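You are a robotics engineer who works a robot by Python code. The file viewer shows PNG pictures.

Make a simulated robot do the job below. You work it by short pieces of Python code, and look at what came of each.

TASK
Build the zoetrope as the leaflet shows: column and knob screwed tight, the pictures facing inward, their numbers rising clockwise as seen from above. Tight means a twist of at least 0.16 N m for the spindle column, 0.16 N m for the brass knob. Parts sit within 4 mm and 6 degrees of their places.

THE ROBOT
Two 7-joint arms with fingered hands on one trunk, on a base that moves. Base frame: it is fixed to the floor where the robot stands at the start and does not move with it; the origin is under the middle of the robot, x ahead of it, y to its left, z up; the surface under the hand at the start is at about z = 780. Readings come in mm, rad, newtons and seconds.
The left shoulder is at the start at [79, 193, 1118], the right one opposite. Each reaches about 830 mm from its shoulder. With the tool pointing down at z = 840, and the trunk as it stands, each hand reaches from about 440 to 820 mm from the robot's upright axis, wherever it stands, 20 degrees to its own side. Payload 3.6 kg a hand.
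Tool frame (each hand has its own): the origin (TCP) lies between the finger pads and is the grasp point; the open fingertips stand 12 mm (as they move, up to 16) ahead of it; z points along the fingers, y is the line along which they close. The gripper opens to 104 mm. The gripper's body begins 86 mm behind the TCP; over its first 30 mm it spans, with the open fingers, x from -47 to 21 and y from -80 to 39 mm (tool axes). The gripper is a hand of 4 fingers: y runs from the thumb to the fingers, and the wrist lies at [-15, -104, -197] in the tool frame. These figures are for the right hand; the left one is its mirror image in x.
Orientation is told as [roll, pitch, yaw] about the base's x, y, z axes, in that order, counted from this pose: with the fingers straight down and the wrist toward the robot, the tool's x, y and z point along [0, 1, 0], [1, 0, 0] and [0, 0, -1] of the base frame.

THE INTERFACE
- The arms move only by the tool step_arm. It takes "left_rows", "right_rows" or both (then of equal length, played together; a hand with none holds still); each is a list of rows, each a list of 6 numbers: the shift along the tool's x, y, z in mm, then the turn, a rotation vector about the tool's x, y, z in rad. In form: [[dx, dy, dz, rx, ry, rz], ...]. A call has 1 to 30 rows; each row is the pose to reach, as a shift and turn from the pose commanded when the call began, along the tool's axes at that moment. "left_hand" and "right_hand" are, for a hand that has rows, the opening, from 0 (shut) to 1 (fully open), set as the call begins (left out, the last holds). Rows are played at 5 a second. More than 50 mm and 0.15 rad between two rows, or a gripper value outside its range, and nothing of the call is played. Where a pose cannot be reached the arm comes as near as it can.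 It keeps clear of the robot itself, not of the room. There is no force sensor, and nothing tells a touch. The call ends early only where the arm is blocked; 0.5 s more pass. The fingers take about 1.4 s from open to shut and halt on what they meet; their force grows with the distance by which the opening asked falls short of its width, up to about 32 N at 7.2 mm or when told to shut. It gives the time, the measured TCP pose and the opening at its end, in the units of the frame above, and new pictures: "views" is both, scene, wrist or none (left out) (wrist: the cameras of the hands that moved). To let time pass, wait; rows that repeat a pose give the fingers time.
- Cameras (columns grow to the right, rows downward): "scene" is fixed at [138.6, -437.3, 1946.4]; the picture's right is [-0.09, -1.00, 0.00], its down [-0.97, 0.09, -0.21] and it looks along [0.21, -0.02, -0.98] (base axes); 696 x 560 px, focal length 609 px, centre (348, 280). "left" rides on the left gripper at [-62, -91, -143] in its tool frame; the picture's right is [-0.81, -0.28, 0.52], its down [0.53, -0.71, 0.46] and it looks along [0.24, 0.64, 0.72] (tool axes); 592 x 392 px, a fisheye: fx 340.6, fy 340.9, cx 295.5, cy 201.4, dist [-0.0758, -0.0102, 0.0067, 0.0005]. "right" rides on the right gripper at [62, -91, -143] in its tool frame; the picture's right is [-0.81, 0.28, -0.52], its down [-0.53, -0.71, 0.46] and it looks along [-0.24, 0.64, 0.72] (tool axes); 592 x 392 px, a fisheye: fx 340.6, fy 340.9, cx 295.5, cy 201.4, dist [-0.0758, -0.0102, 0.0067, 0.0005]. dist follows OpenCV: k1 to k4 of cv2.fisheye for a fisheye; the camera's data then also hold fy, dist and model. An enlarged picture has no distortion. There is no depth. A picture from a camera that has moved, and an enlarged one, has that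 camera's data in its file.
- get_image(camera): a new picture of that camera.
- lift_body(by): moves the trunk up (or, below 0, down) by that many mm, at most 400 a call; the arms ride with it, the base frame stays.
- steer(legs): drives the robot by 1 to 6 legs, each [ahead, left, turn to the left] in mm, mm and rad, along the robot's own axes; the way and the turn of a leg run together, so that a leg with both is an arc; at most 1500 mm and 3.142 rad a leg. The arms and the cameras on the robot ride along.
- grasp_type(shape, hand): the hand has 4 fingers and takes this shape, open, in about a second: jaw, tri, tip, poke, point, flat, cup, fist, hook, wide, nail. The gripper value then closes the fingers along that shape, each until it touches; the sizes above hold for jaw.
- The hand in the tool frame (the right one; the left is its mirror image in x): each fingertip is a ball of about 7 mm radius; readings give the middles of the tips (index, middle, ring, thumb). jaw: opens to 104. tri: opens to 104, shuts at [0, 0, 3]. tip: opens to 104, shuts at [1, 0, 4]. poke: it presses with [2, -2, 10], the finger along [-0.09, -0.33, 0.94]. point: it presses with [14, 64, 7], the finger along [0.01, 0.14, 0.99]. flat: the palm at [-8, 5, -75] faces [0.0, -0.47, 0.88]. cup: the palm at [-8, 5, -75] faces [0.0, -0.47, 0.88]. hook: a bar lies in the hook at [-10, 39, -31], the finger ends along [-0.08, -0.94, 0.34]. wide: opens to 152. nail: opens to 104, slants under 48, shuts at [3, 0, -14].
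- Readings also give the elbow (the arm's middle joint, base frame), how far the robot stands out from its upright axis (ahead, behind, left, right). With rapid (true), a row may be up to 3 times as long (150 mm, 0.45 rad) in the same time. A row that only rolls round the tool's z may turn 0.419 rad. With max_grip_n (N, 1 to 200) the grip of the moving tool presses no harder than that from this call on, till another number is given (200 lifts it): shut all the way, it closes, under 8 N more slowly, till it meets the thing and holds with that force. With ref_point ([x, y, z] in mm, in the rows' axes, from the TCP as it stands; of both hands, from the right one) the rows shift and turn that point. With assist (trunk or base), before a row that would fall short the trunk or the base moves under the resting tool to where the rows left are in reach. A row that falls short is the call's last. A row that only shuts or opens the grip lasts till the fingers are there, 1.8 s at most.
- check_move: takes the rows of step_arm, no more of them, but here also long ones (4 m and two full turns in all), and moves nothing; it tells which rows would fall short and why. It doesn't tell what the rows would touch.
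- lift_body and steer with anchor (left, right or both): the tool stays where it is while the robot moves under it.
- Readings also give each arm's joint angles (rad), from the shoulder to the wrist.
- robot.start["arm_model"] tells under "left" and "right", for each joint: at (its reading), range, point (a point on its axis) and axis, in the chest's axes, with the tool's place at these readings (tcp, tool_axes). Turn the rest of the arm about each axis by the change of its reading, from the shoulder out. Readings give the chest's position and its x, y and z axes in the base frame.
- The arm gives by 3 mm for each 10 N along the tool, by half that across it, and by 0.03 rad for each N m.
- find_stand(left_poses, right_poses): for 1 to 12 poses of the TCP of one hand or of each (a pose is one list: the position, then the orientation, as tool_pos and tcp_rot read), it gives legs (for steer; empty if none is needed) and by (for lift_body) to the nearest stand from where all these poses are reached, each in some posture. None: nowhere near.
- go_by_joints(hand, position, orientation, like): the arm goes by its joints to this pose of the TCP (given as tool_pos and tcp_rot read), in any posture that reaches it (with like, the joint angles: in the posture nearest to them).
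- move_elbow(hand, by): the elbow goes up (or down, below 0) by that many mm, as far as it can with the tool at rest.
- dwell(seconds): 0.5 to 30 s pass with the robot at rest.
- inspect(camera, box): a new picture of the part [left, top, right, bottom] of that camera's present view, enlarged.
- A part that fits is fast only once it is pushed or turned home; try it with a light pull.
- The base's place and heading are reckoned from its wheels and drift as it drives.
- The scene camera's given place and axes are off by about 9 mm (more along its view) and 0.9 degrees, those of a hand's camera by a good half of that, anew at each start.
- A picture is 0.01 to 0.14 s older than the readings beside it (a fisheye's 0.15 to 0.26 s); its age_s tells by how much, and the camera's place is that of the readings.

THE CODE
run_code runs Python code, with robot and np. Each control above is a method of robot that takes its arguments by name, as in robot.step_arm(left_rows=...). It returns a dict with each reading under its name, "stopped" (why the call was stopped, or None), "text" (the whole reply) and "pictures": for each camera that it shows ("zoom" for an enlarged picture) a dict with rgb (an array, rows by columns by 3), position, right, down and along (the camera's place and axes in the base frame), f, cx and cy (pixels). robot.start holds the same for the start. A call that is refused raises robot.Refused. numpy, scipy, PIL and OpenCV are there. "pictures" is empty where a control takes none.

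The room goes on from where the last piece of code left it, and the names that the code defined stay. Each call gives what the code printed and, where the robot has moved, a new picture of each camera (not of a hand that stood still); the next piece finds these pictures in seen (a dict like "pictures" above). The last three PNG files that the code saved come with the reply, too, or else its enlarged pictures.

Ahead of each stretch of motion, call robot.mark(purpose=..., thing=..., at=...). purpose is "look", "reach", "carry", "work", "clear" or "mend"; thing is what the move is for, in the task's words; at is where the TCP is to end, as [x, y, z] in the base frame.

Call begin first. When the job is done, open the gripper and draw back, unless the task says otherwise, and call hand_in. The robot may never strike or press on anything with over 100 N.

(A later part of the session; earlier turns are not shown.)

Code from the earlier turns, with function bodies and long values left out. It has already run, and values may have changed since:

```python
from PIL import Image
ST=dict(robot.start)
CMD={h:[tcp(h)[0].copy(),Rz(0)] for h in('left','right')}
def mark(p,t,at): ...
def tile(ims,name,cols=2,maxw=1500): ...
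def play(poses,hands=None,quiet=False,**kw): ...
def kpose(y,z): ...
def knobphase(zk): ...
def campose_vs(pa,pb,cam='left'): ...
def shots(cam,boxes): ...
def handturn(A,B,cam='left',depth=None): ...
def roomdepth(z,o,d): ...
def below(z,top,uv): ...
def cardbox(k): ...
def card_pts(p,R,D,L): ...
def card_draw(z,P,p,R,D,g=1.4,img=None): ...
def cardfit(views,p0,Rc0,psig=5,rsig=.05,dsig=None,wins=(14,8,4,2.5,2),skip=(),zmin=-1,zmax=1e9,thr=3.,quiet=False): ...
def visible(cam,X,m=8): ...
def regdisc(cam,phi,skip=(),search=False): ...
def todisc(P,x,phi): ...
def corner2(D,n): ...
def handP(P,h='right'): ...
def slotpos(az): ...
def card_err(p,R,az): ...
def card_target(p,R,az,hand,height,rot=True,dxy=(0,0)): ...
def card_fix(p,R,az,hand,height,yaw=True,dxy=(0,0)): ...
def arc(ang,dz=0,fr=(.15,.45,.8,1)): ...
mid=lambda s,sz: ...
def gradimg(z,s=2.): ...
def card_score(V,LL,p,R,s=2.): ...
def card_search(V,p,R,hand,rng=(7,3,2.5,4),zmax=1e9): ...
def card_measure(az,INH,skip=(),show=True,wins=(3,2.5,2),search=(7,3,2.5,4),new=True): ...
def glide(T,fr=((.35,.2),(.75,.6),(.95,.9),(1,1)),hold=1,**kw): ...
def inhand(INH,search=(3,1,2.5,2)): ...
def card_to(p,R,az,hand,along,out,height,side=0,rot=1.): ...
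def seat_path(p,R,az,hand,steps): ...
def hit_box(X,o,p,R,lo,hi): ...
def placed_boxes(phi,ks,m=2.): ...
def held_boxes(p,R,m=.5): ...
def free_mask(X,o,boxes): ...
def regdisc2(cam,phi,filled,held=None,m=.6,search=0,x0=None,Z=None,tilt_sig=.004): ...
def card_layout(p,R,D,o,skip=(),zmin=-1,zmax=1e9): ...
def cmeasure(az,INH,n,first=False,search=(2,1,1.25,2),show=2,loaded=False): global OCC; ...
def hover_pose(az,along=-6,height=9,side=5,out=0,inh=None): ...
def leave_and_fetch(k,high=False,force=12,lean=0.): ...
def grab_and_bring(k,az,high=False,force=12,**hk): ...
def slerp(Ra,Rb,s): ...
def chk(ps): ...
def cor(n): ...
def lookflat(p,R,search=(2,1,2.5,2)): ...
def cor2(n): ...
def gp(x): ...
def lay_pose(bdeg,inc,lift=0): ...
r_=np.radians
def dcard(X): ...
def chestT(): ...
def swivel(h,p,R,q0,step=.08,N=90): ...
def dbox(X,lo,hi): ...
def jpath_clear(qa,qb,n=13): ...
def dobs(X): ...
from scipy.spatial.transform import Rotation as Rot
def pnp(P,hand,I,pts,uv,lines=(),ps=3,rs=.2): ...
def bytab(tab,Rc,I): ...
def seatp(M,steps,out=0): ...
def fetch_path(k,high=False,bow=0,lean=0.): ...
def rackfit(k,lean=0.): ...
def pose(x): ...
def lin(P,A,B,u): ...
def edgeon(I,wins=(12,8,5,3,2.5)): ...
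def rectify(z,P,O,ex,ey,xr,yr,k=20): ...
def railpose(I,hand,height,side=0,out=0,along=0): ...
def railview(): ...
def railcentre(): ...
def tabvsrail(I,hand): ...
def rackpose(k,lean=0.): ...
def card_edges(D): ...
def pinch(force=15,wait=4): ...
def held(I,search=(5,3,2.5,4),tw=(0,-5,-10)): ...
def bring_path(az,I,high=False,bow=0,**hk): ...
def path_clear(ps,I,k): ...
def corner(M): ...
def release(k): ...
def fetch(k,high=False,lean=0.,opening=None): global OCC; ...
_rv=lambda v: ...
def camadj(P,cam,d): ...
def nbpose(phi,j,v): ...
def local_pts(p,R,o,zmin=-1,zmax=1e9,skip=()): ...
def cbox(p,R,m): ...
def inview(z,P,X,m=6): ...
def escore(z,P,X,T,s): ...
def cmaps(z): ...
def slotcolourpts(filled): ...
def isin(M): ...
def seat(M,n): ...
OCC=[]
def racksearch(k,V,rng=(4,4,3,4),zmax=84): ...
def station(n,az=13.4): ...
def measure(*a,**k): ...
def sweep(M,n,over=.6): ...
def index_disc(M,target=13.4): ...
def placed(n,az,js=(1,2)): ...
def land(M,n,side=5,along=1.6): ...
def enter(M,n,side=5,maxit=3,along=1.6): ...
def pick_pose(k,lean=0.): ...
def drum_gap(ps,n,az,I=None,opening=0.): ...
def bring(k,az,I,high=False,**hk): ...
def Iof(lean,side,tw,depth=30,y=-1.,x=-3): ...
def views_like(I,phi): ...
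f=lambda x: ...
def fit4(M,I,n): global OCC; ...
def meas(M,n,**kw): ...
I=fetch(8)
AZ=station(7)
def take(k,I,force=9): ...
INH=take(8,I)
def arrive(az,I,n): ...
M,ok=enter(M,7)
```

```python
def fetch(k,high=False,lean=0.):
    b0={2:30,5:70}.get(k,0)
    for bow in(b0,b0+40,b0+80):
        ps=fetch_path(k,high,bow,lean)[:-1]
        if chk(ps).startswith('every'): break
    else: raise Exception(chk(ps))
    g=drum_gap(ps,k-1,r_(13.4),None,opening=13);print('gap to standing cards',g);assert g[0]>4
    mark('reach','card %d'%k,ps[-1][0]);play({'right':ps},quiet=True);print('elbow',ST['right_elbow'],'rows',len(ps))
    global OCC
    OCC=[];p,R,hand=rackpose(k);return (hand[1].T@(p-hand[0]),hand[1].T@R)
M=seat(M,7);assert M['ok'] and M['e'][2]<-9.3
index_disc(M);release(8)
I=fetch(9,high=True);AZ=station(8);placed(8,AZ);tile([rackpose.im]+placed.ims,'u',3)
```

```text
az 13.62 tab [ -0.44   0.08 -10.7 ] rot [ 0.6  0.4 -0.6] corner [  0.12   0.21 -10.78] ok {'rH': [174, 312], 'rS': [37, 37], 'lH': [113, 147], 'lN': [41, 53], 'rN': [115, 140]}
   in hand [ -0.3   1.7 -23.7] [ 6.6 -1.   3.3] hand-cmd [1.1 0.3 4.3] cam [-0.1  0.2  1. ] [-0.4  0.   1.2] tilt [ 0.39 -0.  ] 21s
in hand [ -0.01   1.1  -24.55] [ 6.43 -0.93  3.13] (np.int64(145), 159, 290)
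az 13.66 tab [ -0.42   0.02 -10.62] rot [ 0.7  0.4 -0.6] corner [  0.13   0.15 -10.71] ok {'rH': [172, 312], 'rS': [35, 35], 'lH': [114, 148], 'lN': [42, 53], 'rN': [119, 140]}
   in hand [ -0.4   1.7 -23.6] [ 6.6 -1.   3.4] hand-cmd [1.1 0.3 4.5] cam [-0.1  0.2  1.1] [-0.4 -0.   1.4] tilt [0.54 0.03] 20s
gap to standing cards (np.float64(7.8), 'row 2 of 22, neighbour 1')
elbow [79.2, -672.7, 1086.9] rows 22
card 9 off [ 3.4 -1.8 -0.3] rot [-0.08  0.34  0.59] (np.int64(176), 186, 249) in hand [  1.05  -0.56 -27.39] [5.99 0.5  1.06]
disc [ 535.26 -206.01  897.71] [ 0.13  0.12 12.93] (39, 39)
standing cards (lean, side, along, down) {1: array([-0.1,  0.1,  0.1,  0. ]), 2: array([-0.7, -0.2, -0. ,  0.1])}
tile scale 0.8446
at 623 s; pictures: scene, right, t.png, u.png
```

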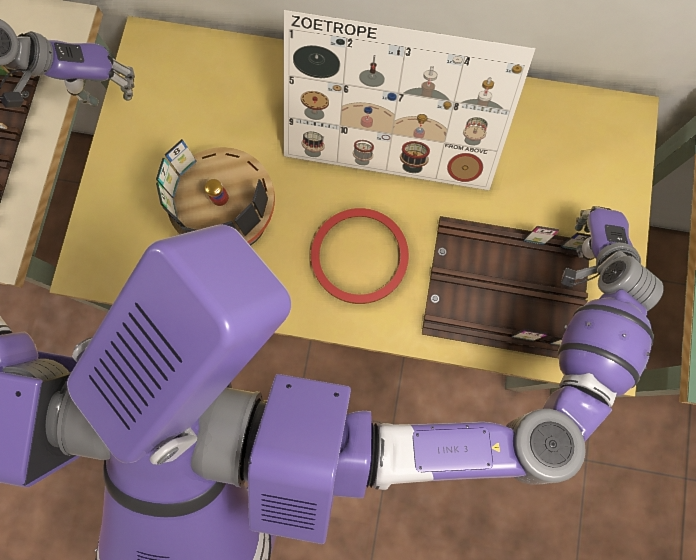

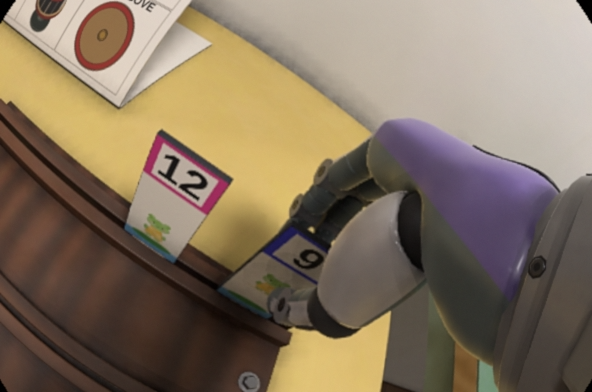

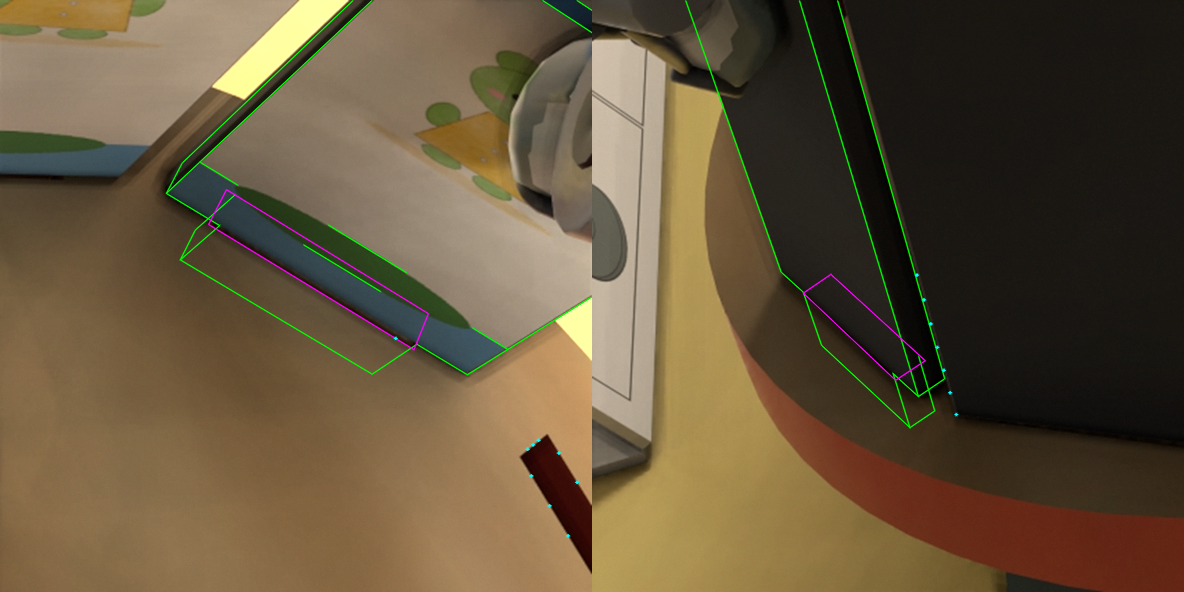

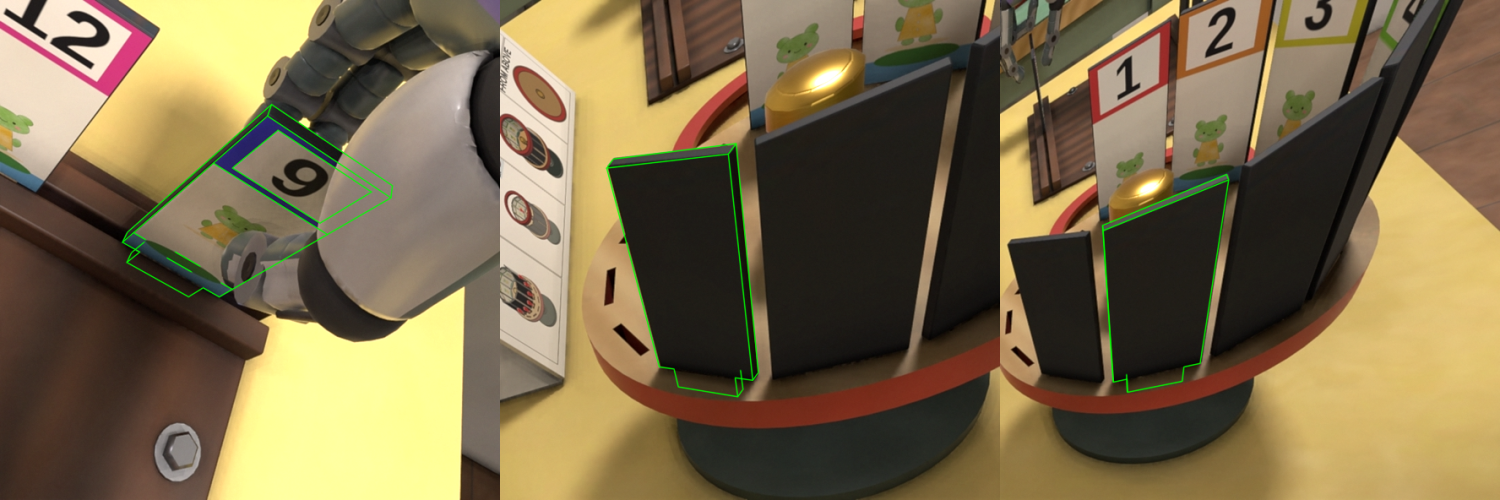

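```python
def meas(M,n,**kw):
    kw.setdefault('search',(2,1,1.25,2));M2=measure(M['az'],M['inh'],n,NB=M['NB'],**kw);q=M2['Q'].get('rH',[0,1])
    if q[0]<.5*q[1]:
        I=held(M['inh'],search=(6,3,2.5,4),tw=(0,-6,6,-12,12));kw['search']=(2,1,1.25,2);M3=measure(M2['az'] if abs(M2['az']-M['az'])<.05 else M['az'],I,n,NB=M['NB'],**kw)
        if M3['Q'].get('rH',[0])[0]>=q[0]: M2=M3
    return M2
INH=take(9,I)
bring(9,AZ,INH,along=0,height=6.5,side=5)
M=arrive(AZ,INH,8)
mark('work','card 9',CMD['right'][0]+[0,2,-15])
M,ok=enter(M,8);print(ok)
```

```text
closed  [[8.9, 5.4, 4.9], [-8.6, 4.2, 3.6], [-25.2, -7.1, -55.1], [-0.1, -13.1, 2.5]]
settled [[8.0, 5.1, 3.3], [-7.5, 4.2, 3.7], [-24.4, -5.9, -63.0], [0.5, -9.4, 2.4]]
lifted  [[9.2, 4.4, 4.1], [-7.5, 4.2, 3.7], [-24.8, -4.1, -64.8], [0.4, -10.1, 2.1]]
in hand [  0.16  -0.36 -29.46] [6.06 0.93 4.47] (np.int64(187), 195, 290)
bow 0 rows 24 gap to rack cards 29.4 to standing cards (np.float64(45.0), 'row 20 of 20, neighbour 1') (np.float64(4.4), 'row 23 of 24, neighbour 1')
[[9.8, 5.6, 4.3], [-9.4, 2.2, 4.4], [-24.8, -4.1, -64.8], [0.4, -10.1, 2.1]] [375.9, -496.9, 1062.6]
az 12.98 tab [-2.52 -0.    9.05] rot [1.6 4.1 3.4] corner [-1.91 -0.77  8.13] ok {'rH': [176, 386], 'rS': [59, 59], 'lH': [42, 215], 'lS': [18, 19], 'lN': [47, 63], 'rN': [124, 145]}
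   in hand [ -0.2   2.  -30.1] [7.2 0.2 8.5] hand-cmd [1.9 0.1 4.4] cam [ 1.  -2.1  0.3] [ 0.8 -2.3  0.9] tilt [-0.04 -0.03] 22s
in hand [  0.93  -0.62 -29.64] [ 4.97 -0.62  9.29] (np.int64(169), 192, 290)
az 13.01 tab [-2.91  1.69  7.43] rot [-0.4  3.4  4.4] corner [-2.3   0.7   6.66] ok {'rH': [239, 385], 'rS': [65, 65], 'lH': [184, 217], 'lS': [13, 16], 'lN': [38, 45], 'rN': [117, 134]}
   in hand [  0.6  -0.2 -29.1] [ 5.1 -0.5  9.3] hand-cmd [2.  0.4 4. ] cam [ 1.2 -2.  -0. ] [ 1.  -2.2  0.6] tilt [ 0.09 -0.04] 20s
az 13.14 tab [ 2.32 -0.52  1.47] rot [0.3 4.9 0.3] corner [ 2.92 -0.59  0.37] ok {'rH': [223, 388], 'rS': [40, 40], 'lH': [168, 232], 'lS': [7, 7], 'lN': [35, 48], 'rN': [117, 135]}
   in hand [  0.6  -0.2 -29.1] [ 5.1 -0.5  9.5] hand-cmd [1.5 1.3 5.1] cam [2.  0.6 1.9] [1.8 0.5 2.6] tilt [-0.   -0.01] 24s
az 15.42 tab [ 2.35  0.04 -1.16] rot [-0.3  8.5  1.7] corner [ 3.05 -0.34 -3.06] ok {'rH': [208, 354], 'rS': [42, 42], 'lH': [66, 228], 'lS': [5, 5], 'lN': [33, 47], 'rN': [93, 137]}
   in hand [ -2.1   0.3 -28.8] [5.4 2.9 8.8] hand-cmd [-0.2  0.8  4.2] cam [0.5 0.2 2.1] [0.7 0.4 0.7] tilt [-0.01 -0.  ] 22s
True
at 634 s; pictures: scene, right, t.png
```

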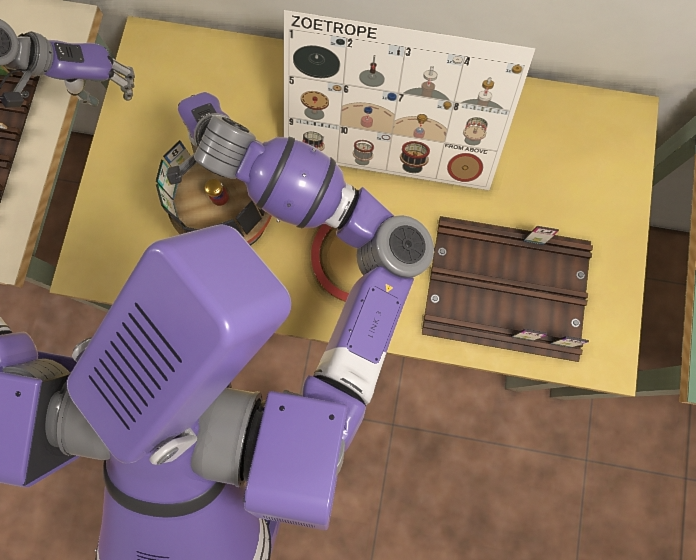

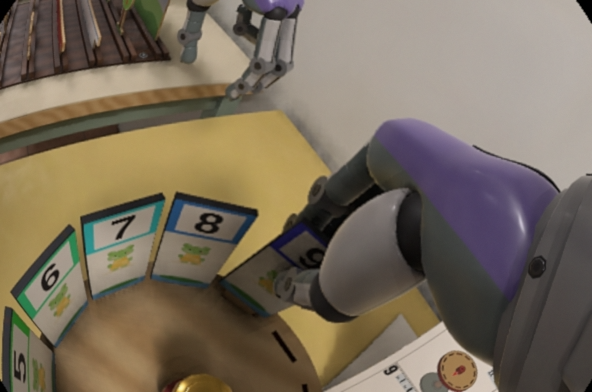

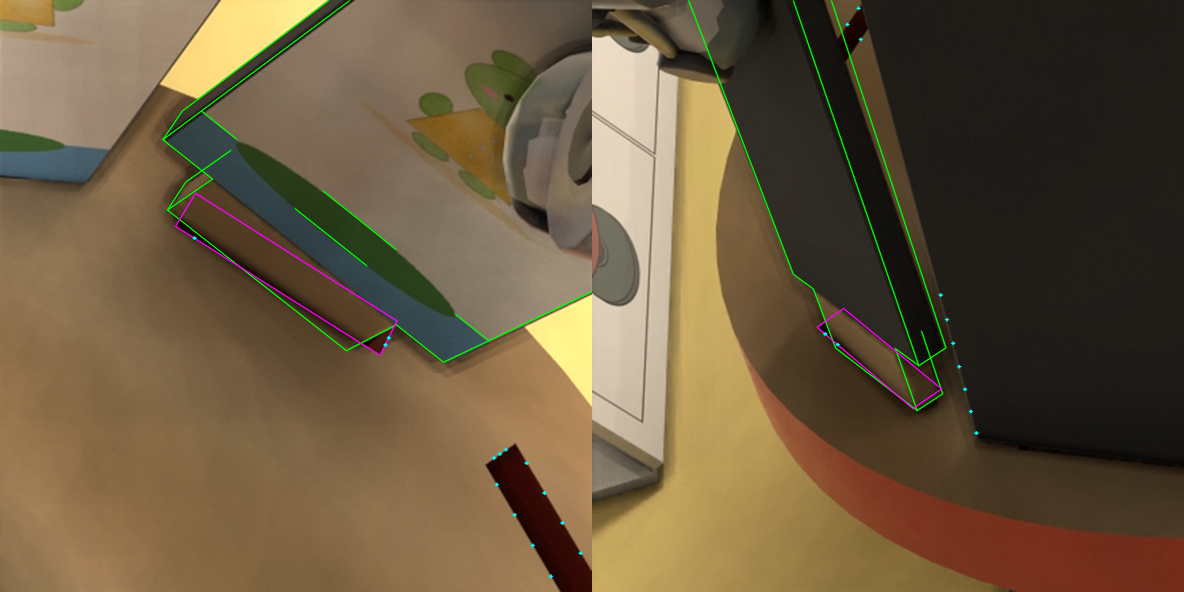

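```python
M=seat(M,8);assert M['ok'] and M['e'][2]<-9.3
index_disc(M);release(9)
I=fetch(10,high=True);AZ=station(9);placed(9,AZ);tile([rackpose.im]+placed.ims,'u',3)
```

```text
az 17.76 tab [ -3.73  -2.01 -10.9 ] rot [ 2.6 -0.5  2.9] corner [ -3.16  -2.66 -10.76] POOR {'rH': [51, 293], 'rS': [6, 39], 'lH': [22, 159], 'lS': [1, 8], 'lN': [16, 72], 'rN': [28, 148]}
   in hand [ -0.    3.4 -27.5] [8.9 1.8 9.6] hand-cmd [0.1 0.1 6. ] cam [ 1.  -0.4 -0.3] [ 0.6 -0.3 -1.5] tilt [ 0.09 -0.13] 21s
in hand [ -5.66  -1.2  -29.12] [ 2.94  3.34 13.95] (np.int64(57), 66, 290)
az 16.75 tab [-3.28  3.22 -7.72] rot [-2.1  4.1  5.6] corner [-2.64  1.97 -8.66] POOR {'rH': [52, 316], 'rS': [6, 52], 'lH': [26, 187], 'lS': [0, 6], 'lN': [10, 62], 'rN': [33, 139]}
   in hand [ -5.5  -1.9 -30.1] [ 2.7  5.  13.3] hand-cmd [ 1.5 -1.9  6.7] cam [ 0.8 -0.9  0.3] [ 0.2 -1.3  1.2] tilt [ 0.36 -0.17] 20s
Traceback (most recent call last):
  File "code326", line 1, in <module>
    M=seat(M,8);assert M['ok'] and M['e'][2]<-9.3
                       ^^^^^^^^^^^^^^^^^^^^^^^^^^
AssertionError
at 636 s; pictures: scene, right, t.png
```

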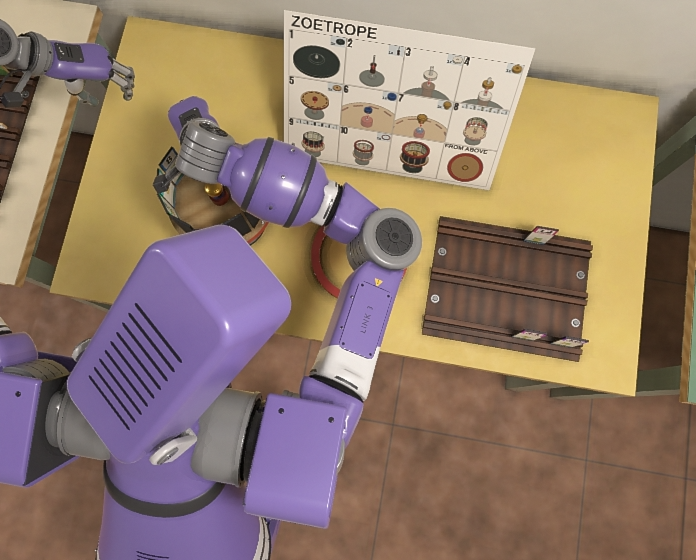

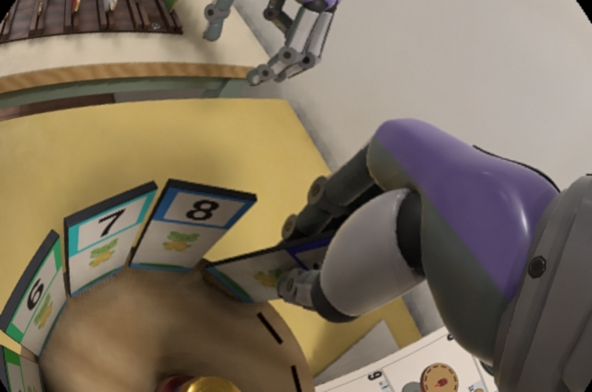

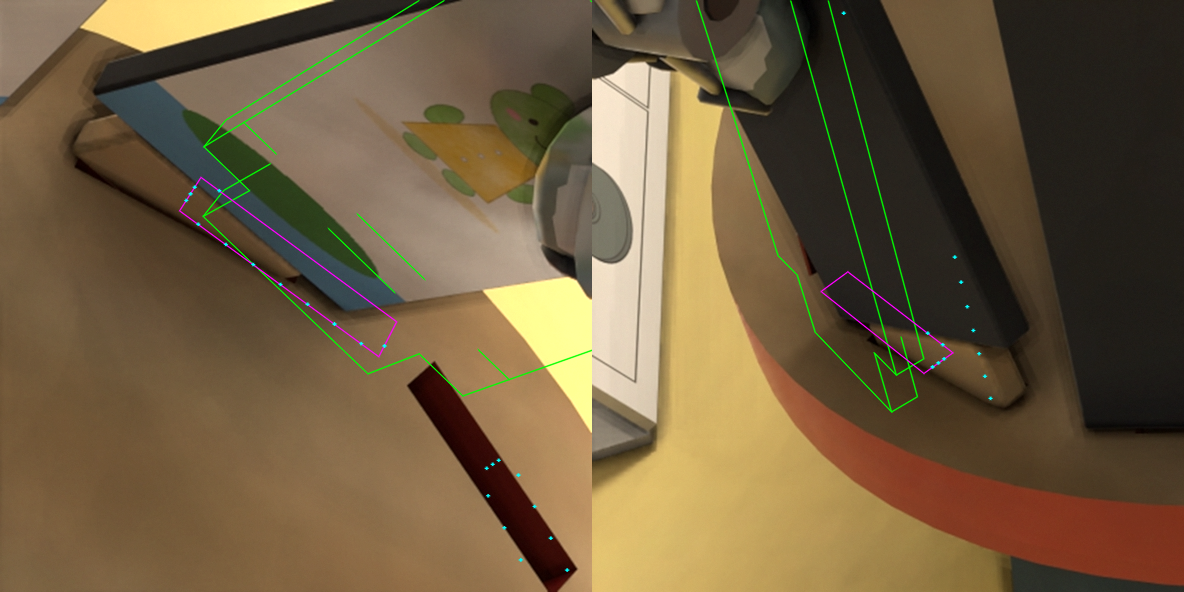

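```python
Mold=M
best=None
for sd in(18,24):
    I_=held(Iof(5,sd,9,depth=29,y=-2,x=0),search=(5,3,5,4),tw=(0,5))
    if best is None or held.q[0]>best[0]: best=(held.q[0],I_)
    if held.q[0]>150: break
M=measure(r_(26),best[1],8,NB=Mold['NB'],search=(2,1,1.25,2),dphi=5,loaded=True,show=False);tile(measure.ims[:4],'t',2)
```

```text
in hand [-14.02  -3.15 -29.38] [ 1.25 17.36 10.36] (np.int64(71), 84, 291)
in hand [-16.55   1.85 -24.63] [ 5.41 22.76  4.17] (np.int64(86), 106, 291)
az 25.57 tab [ 2.25  0.34 -3.64] rot [-1.3 18.8  1.9] corner [ 3.49 -0.03 -7.81] ok {'rH': [181, 345], 'rS': [67, 67], 'lH': [117, 217], 'lN': [46, 62], 'rN': [114, 142]}
   in hand [-14.3  -0.6 -29.5] [ 4.4 21.2  1.1] hand-cmd [ 1.  -0.8  5.7] cam [ 0.4  0.  -0.2] [ 0.6 -0.2 -0.9] tilt [ 0.64 -0.36] 20s
at 636 s; pictures: t.png
```

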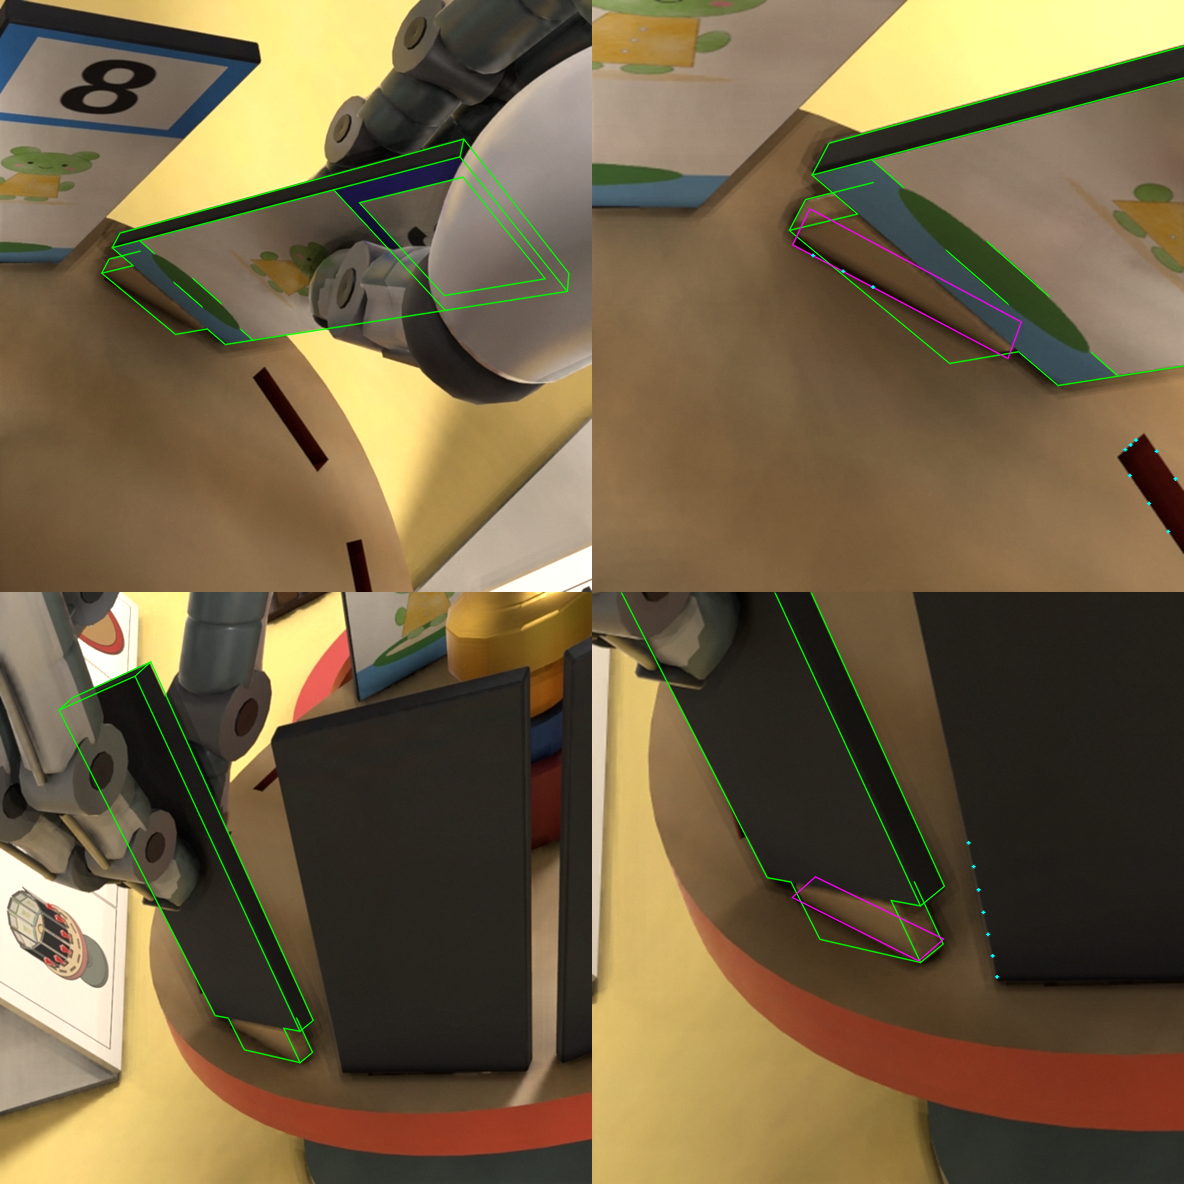

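```python
def atouch(th,h): t=np.radians(th);return -13.45+12.92/np.cos(t)-h*np.tan(t)
ps=[]
for th,h_,ov,dz in((18.5,-3.4,-1.2,2.2),(16,-2.2,0,3),(12.5,-1.1,.5,3),(9,-.4,.7,3),(6.5,-.1,.7,3),(6.5,-.1,.7,3)):
    T=card_to(M['p'],M['R'],M['az'],M['hand'],atouch(th,h_)-ov,0,h_,side=th);ps.append((T[0]+[0,0,dz],T[1]))
print(chk(ps),drum_gap(ps,8,M['az'],None),drum_gap(ps,8,M['az'],M['inh']))
mark('mend','card 9',ps[-1][0]);play({'right':ps});M=meas(M,8,dphi=3,search=(3,2,2.5,2));print(ST['right_fingertips'])
```

```text
every row is in reach (np.float64(15.2), 'row 5 of 6, neighbour 1') (np.float64(4.8), 'row 1 of 6, neighbour 1')
right t 637.2 pos [ 616.5 -175.7  963.3] rpy [-15.4  -4.1  26.6] meas-cmd [-0.34 -1.09  0.4 ] mrad [ 0.4 -3.4  1. ] w 1.8
az 22.16 tab [ 3.29 -1.15  2.55] rot [-0.6  3.7  1.8] corner [ 3.87 -1.56  1.71] POOR {'rH': [139, 371], 'rS': [58, 58], 'lH': [51, 237], 'lS': [10, 20], 'lN': [46, 53], 'rN': [58, 68]}
   in hand [-13.8  -4.4 -33.4] [ 3.9 19.6  6.2] hand-cmd [1.2 1.7 2.2] cam [-0.2  2.2 -0.7] [-0.2  2.2 -0.9] tilt [0.04 0.07] 23s
in hand [-11.42   0.62 -29.67] [ 6.06 16.78  7.58] (np.int64(149), 170, 291)
az 22.06 tab [ 0.57  0.16 -0.33] rot [1.1 1.3 3.5] corner [ 1.14 -0.62 -0.62] ok {'rH': [174, 317], 'rS': [61, 61], 'lH': [133, 220], 'lS': [5, 5], 'lN': [44, 71], 'rN': [59, 68]}
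   in hand [-11.3   0.4 -29.9] [ 6.  16.7  7.8] hand-cmd [0.7 1.3 3.4] cam [-0.4  2.2 -0.5] [-0.8  2.1  0.2] tilt [-0.04  0.06] 22s
[[9.0, 5.6, 3.7], [-8.5, 3.1, 2.2], [-24.8, -4.1, -64.8], [-1.0, -9.0, 1.9]]
at 637 s; pictures: scene, right, t.png
```

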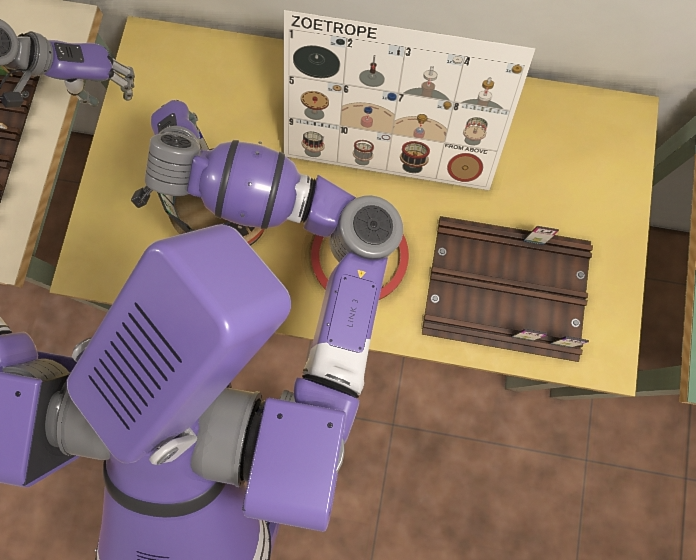

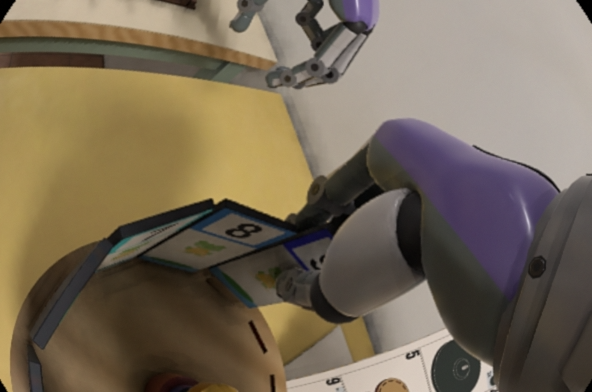

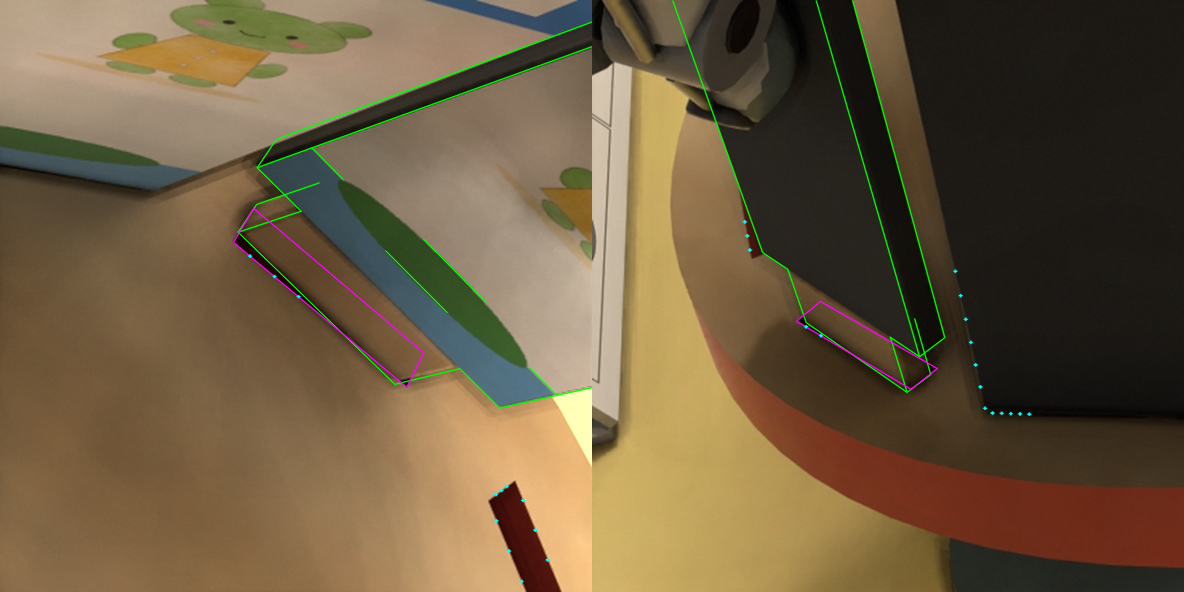

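```python
ps=[card_to(M['p'],M['R'],M['az'],M['hand'],.4,0,h_,side=5,rot=f_) for h_,f_ in((1.4,.3),(2.6,.8),(2.4,1),(1.2,1),(.2,1))]
play({'right':ps},quiet=True);M=meas(M,8,search=(3,2,2.5,2));print(ST['right_fingertips'],isin(M))
```

```text
az 22.71 tab [ 2.63 -0.58  2.  ] rot [-0.1  4.2  1.8] corner [ 3.22 -0.99  1.06] POOR {'rH': [75, 383], 'rS': [40, 40], 'lH': [43, 262], 'lS': [3, 17], 'lN': [45, 62], 'rN': [87, 98]}
   in hand [ -7.3   1.1 -31.7] [ 6.4 16.   8.9] hand-cmd [0.1 1.2 4.3] cam [-0.2  0.3  1.2] [-0.1  0.4  0.3] tilt [ 0.06 -0.02] 22s
in hand [ -9.91  -4.23 -30.32] [-0.17 17.88 12.01] (np.int64(149), 163, 291)
az 22.69 tab [3.09 6.49 1.96] rot [-6.2  7.   4.3] corner [3.77 5.61 0.33] ok {'rH': [200, 372], 'rS': [58, 59], 'lH': [172, 261], 'lS': [4, 4], 'lN': [46, 62], 'rN': [93, 112]}
   in hand [ -9.9  -4.2 -30.2] [-0.1 17.9 12.3] hand-cmd [0.6 1.1 4.6] cam [-0.2  0.3  1.3] [-0.3  0.3  1.5] tilt [ 0.07 -0.14] 22s
[[9.1, 7.4, 4.2], [-7.8, 1.8, 3.6], [-24.8, -4.1, -64.8], [1.1, -9.0, 3.0]] False
at 639 s; pictures: scene, right, t.png
```

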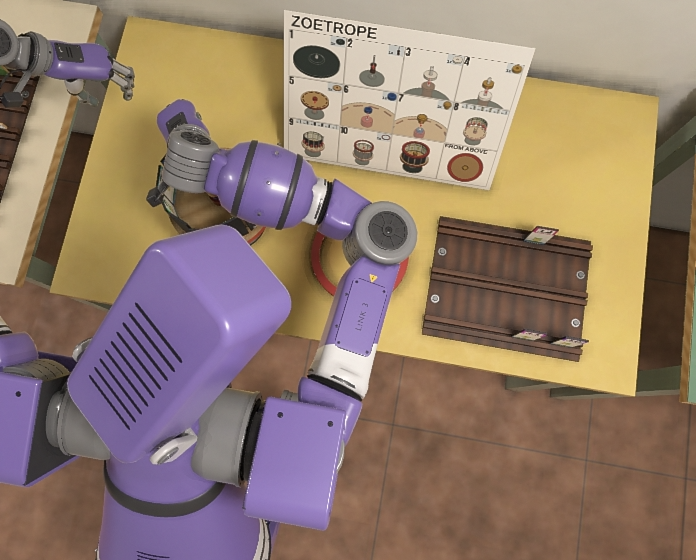

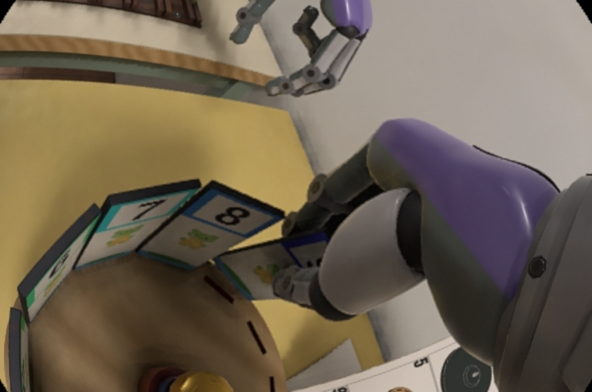

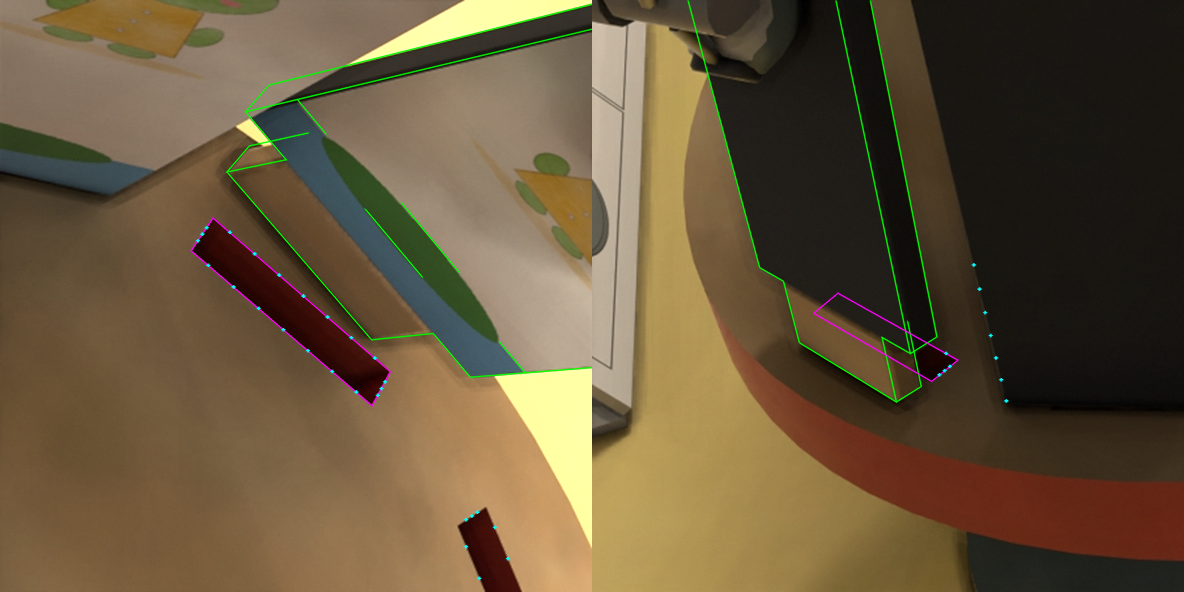

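```python
ps=[card_to(M['p'],M['R'],M['az'],M['hand'],al,ou,h_,side=5,rot=f_) for al,ou,h_,f_ in((2.3,4.5,3,.3),(.9,1.2,2.8,.8),(.5,0,2.2,1),(.5,0,1.1,1),(.5,0,.1,1))]
print(drum_gap(ps,8,M['az'],None))
play({'right':ps},quiet=True);M=meas(M,8,search=(3,2,2.5,2));print(ST['right_fingertips'],isin(M))
```

```text
(np.float64(13.3), 'row 1 of 5, neighbour 1')
az 21.16 tab [3.25 4.56 1.36] rot [-4.4  4.9 -2. ] corner [3.86 5.05 0.28] ok {'rH': [200, 374], 'rS': [49, 55], 'lH': [174, 263], 'lS': [2, 2], 'lN': [39, 62], 'rN': [99, 120]}
   in hand [ -9.1  -7.5 -30.1] [-4.9 17.2 12.5] hand-cmd [0.5 1.5 5.7] cam [ 0.4 -0.3  0.4] [ 0.1 -0.4  1.2] tilt [ 0.07 -0.1 ] 25s
[[9.1, 7.4, 4.2], [-7.8, 1.8, 3.6], [-24.8, -4.1, -64.8], [1.6, -10.4, 2.4]] False
at 640 s; pictures: scene, right, t.png
```

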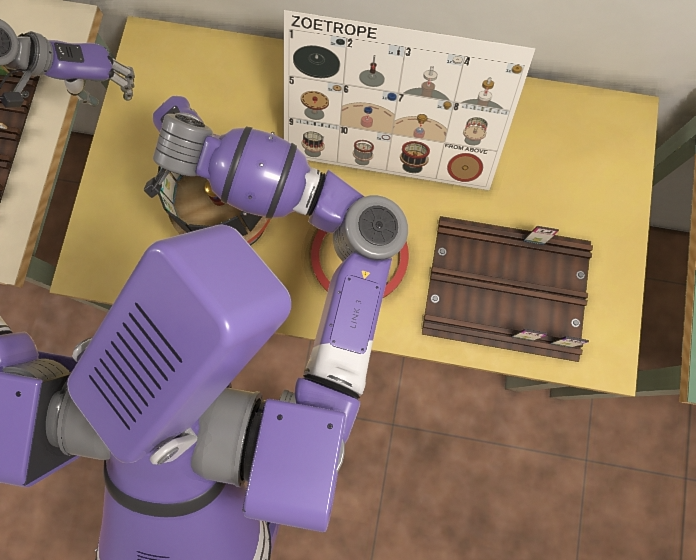

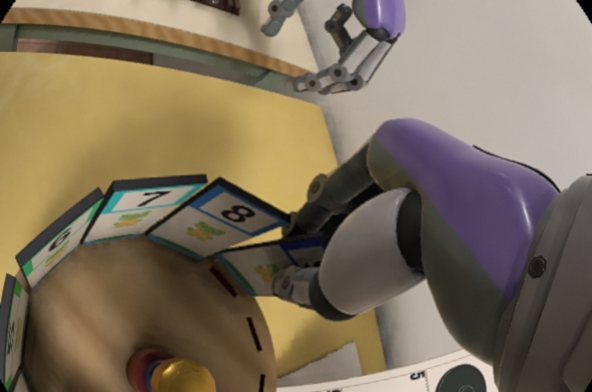

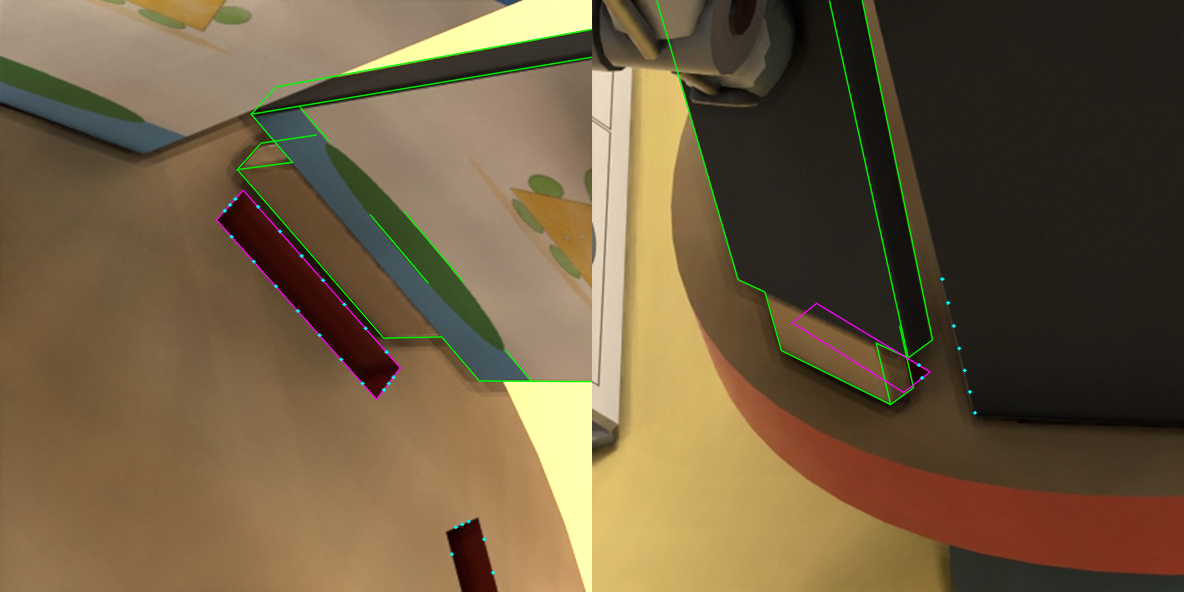

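```python
pc,Rc_=CMD['right'];T=card_to(M['p'],M['R'],M['az'],M['hand'],.5,2,3.6,side=5,rot=.5);T=(T[0]+[0,0,3.4],T[1])
ps=[(pc+[0,0,3],Rc_),(pc*.7+T[0]*.3+[0,0,4],slerp(Rc_,T[1],.3)),T,T];print(drum_gap(ps,8,M['az'],None))
play({'right':ps},quiet=True);M=meas(M,8,search=(6,2,2.5,2));print(ST['right_fingertips'])
```

```text
(np.float64(11.3), 'row 1 of 4, neighbour 1')
az 21.04 tab [1.08 1.04 4.25] rot [-1.2  4.7 -1.7] corner [1.68 1.44 3.18] ok {'rH': [211, 394], 'rS': [71, 71], 'lH': [184, 259], 'lS': [10, 10], 'lN': [45, 72], 'rN': [106, 132]}
   in hand [ -9.6  -6.1 -30.1] [-3.  17.6 11.9] hand-cmd [0.1 2.3 3.1] cam [ 1.3  0.3 -1.7] [ 1.3  0.2 -2.3] tilt [-0.07  0.03] 26s
[[9.1, 7.4, 4.2], [-7.8, 1.8, 3.6], [-24.8, -4.1, -64.8], [1.6, -10.4, 2.4]]
at 641 s; pictures: scene, right, t.png
```

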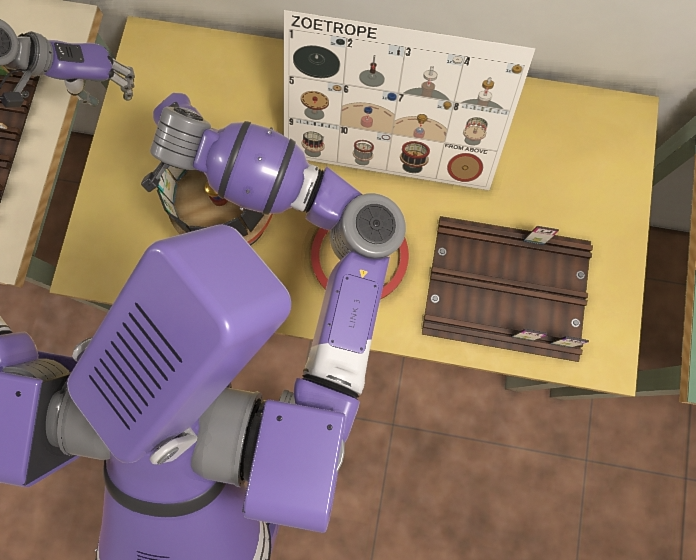

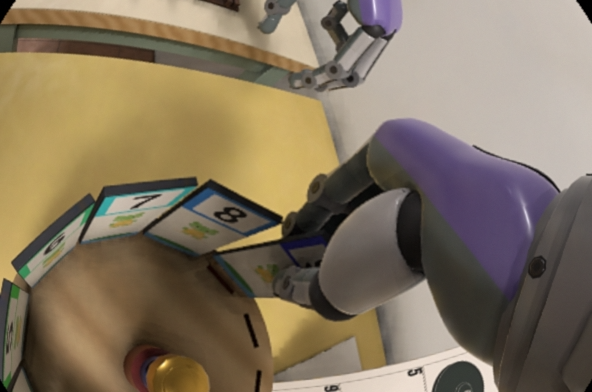

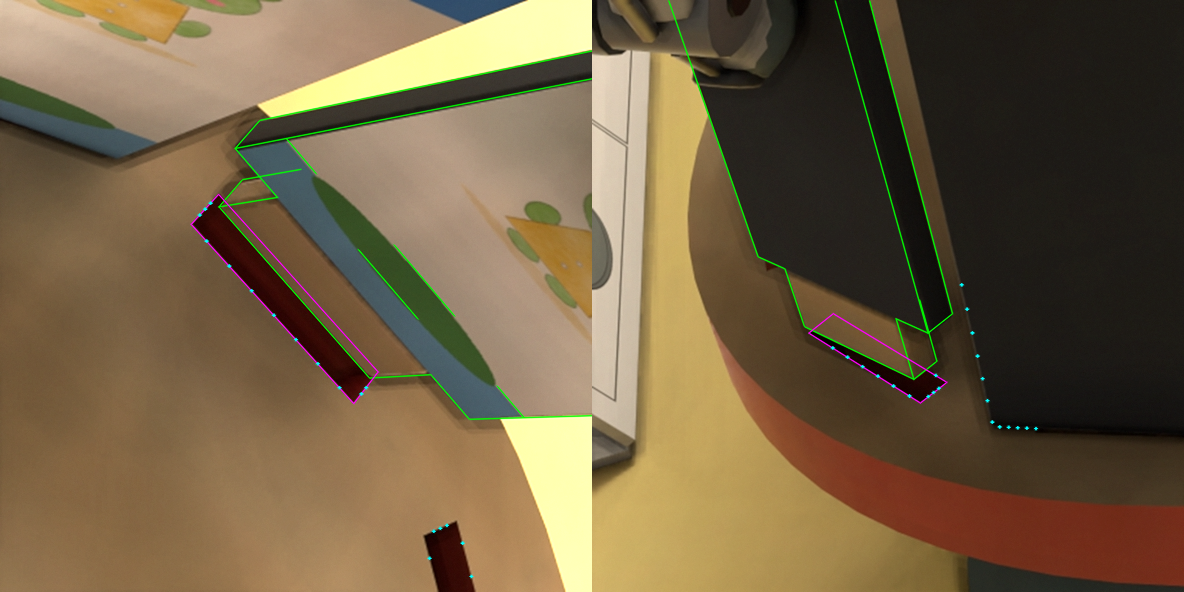

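```python
mark('work','card 9',CMD['right'][0]-[0,0,4])
M=land(M,8,along=.5);print(corner(M),isin(M),M['hand'][0]-CMD['right'][0])
```

```text
az 20.72 tab [-0.01 -0.4  -1.34] rot [0.2 5.3 0.1] corner [ 0.59 -0.42 -2.54] ok {'rH': [186, 347], 'rS': [62, 62], 'lH': [146, 214], 'lS': [10, 10], 'lN': [41, 72], 'rN': [105, 133]}
   in hand [ -9.7  -6.6 -29.9] [-3.8 17.8 11.9] hand-cmd [0.5 1.  1.3] cam [-0.3  1.8 -0.1] [-0.4  1.8  0.3] tilt [-0.04  0.07] 25s
[ 0.59 -0.42 -2.54] False [0.51 0.98 1.3 ]
at 642 s; pictures: scene, right, t.png
```

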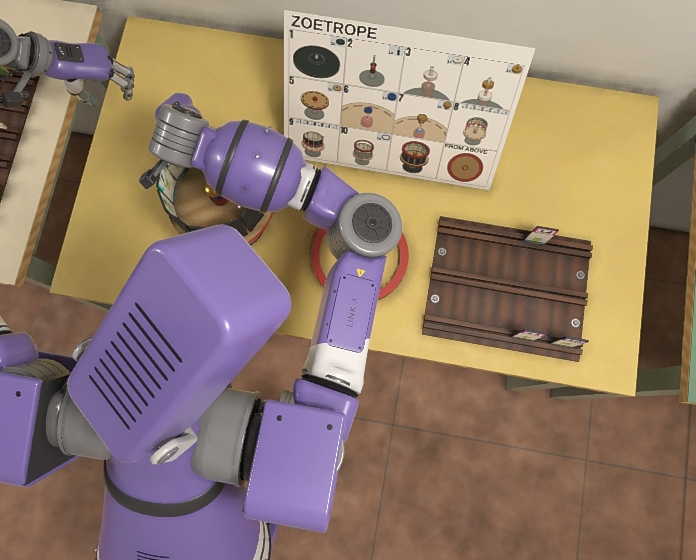

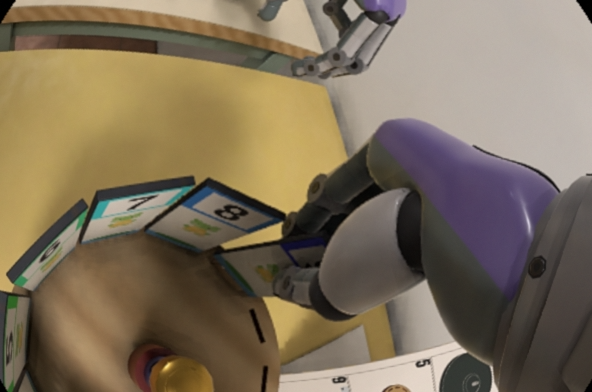

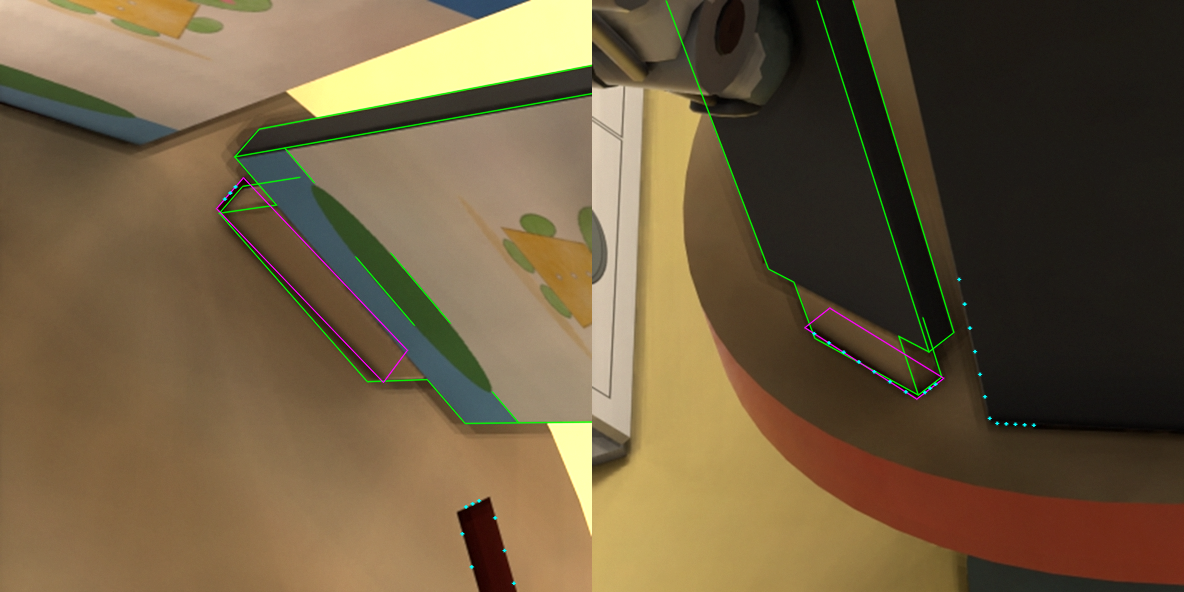

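```python
ps=seatp(M,[(-.5,-1.6,5.0),(-.9,-2.8,4.4),(-1.,-4.6,3.3),(-.9,-7,1.8),(-.8,-9.6,.5),(-.8,-11.7,0),(-.8,-11.7,0)])
play({'right':ps},quiet=True)
M=meas(M,8,search=(3,2,1.25,4),loaded=True,dphi=2)
```

```text
az 20.85 tab [ -0.1   -0.22 -10.25] rot [ 1.3  1.1 -0.9] corner [  0.46  -0.01 -10.5 ] ok {'rH': [171, 315], 'rS': [61, 61], 'lH': [104, 183], 'lN': [49, 75], 'rN': [66, 74]}
   in hand [-11.3  -4.9 -29.4] [-2.5 18.8 10.3] hand-cmd [0.6 1.4 2.9] cam [-0.3  1.1 -0.6] [-0.3  1.  -1. ] tilt [-0.13 -0.12] 24s
at 644 s; pictures: scene, right, t.png
```

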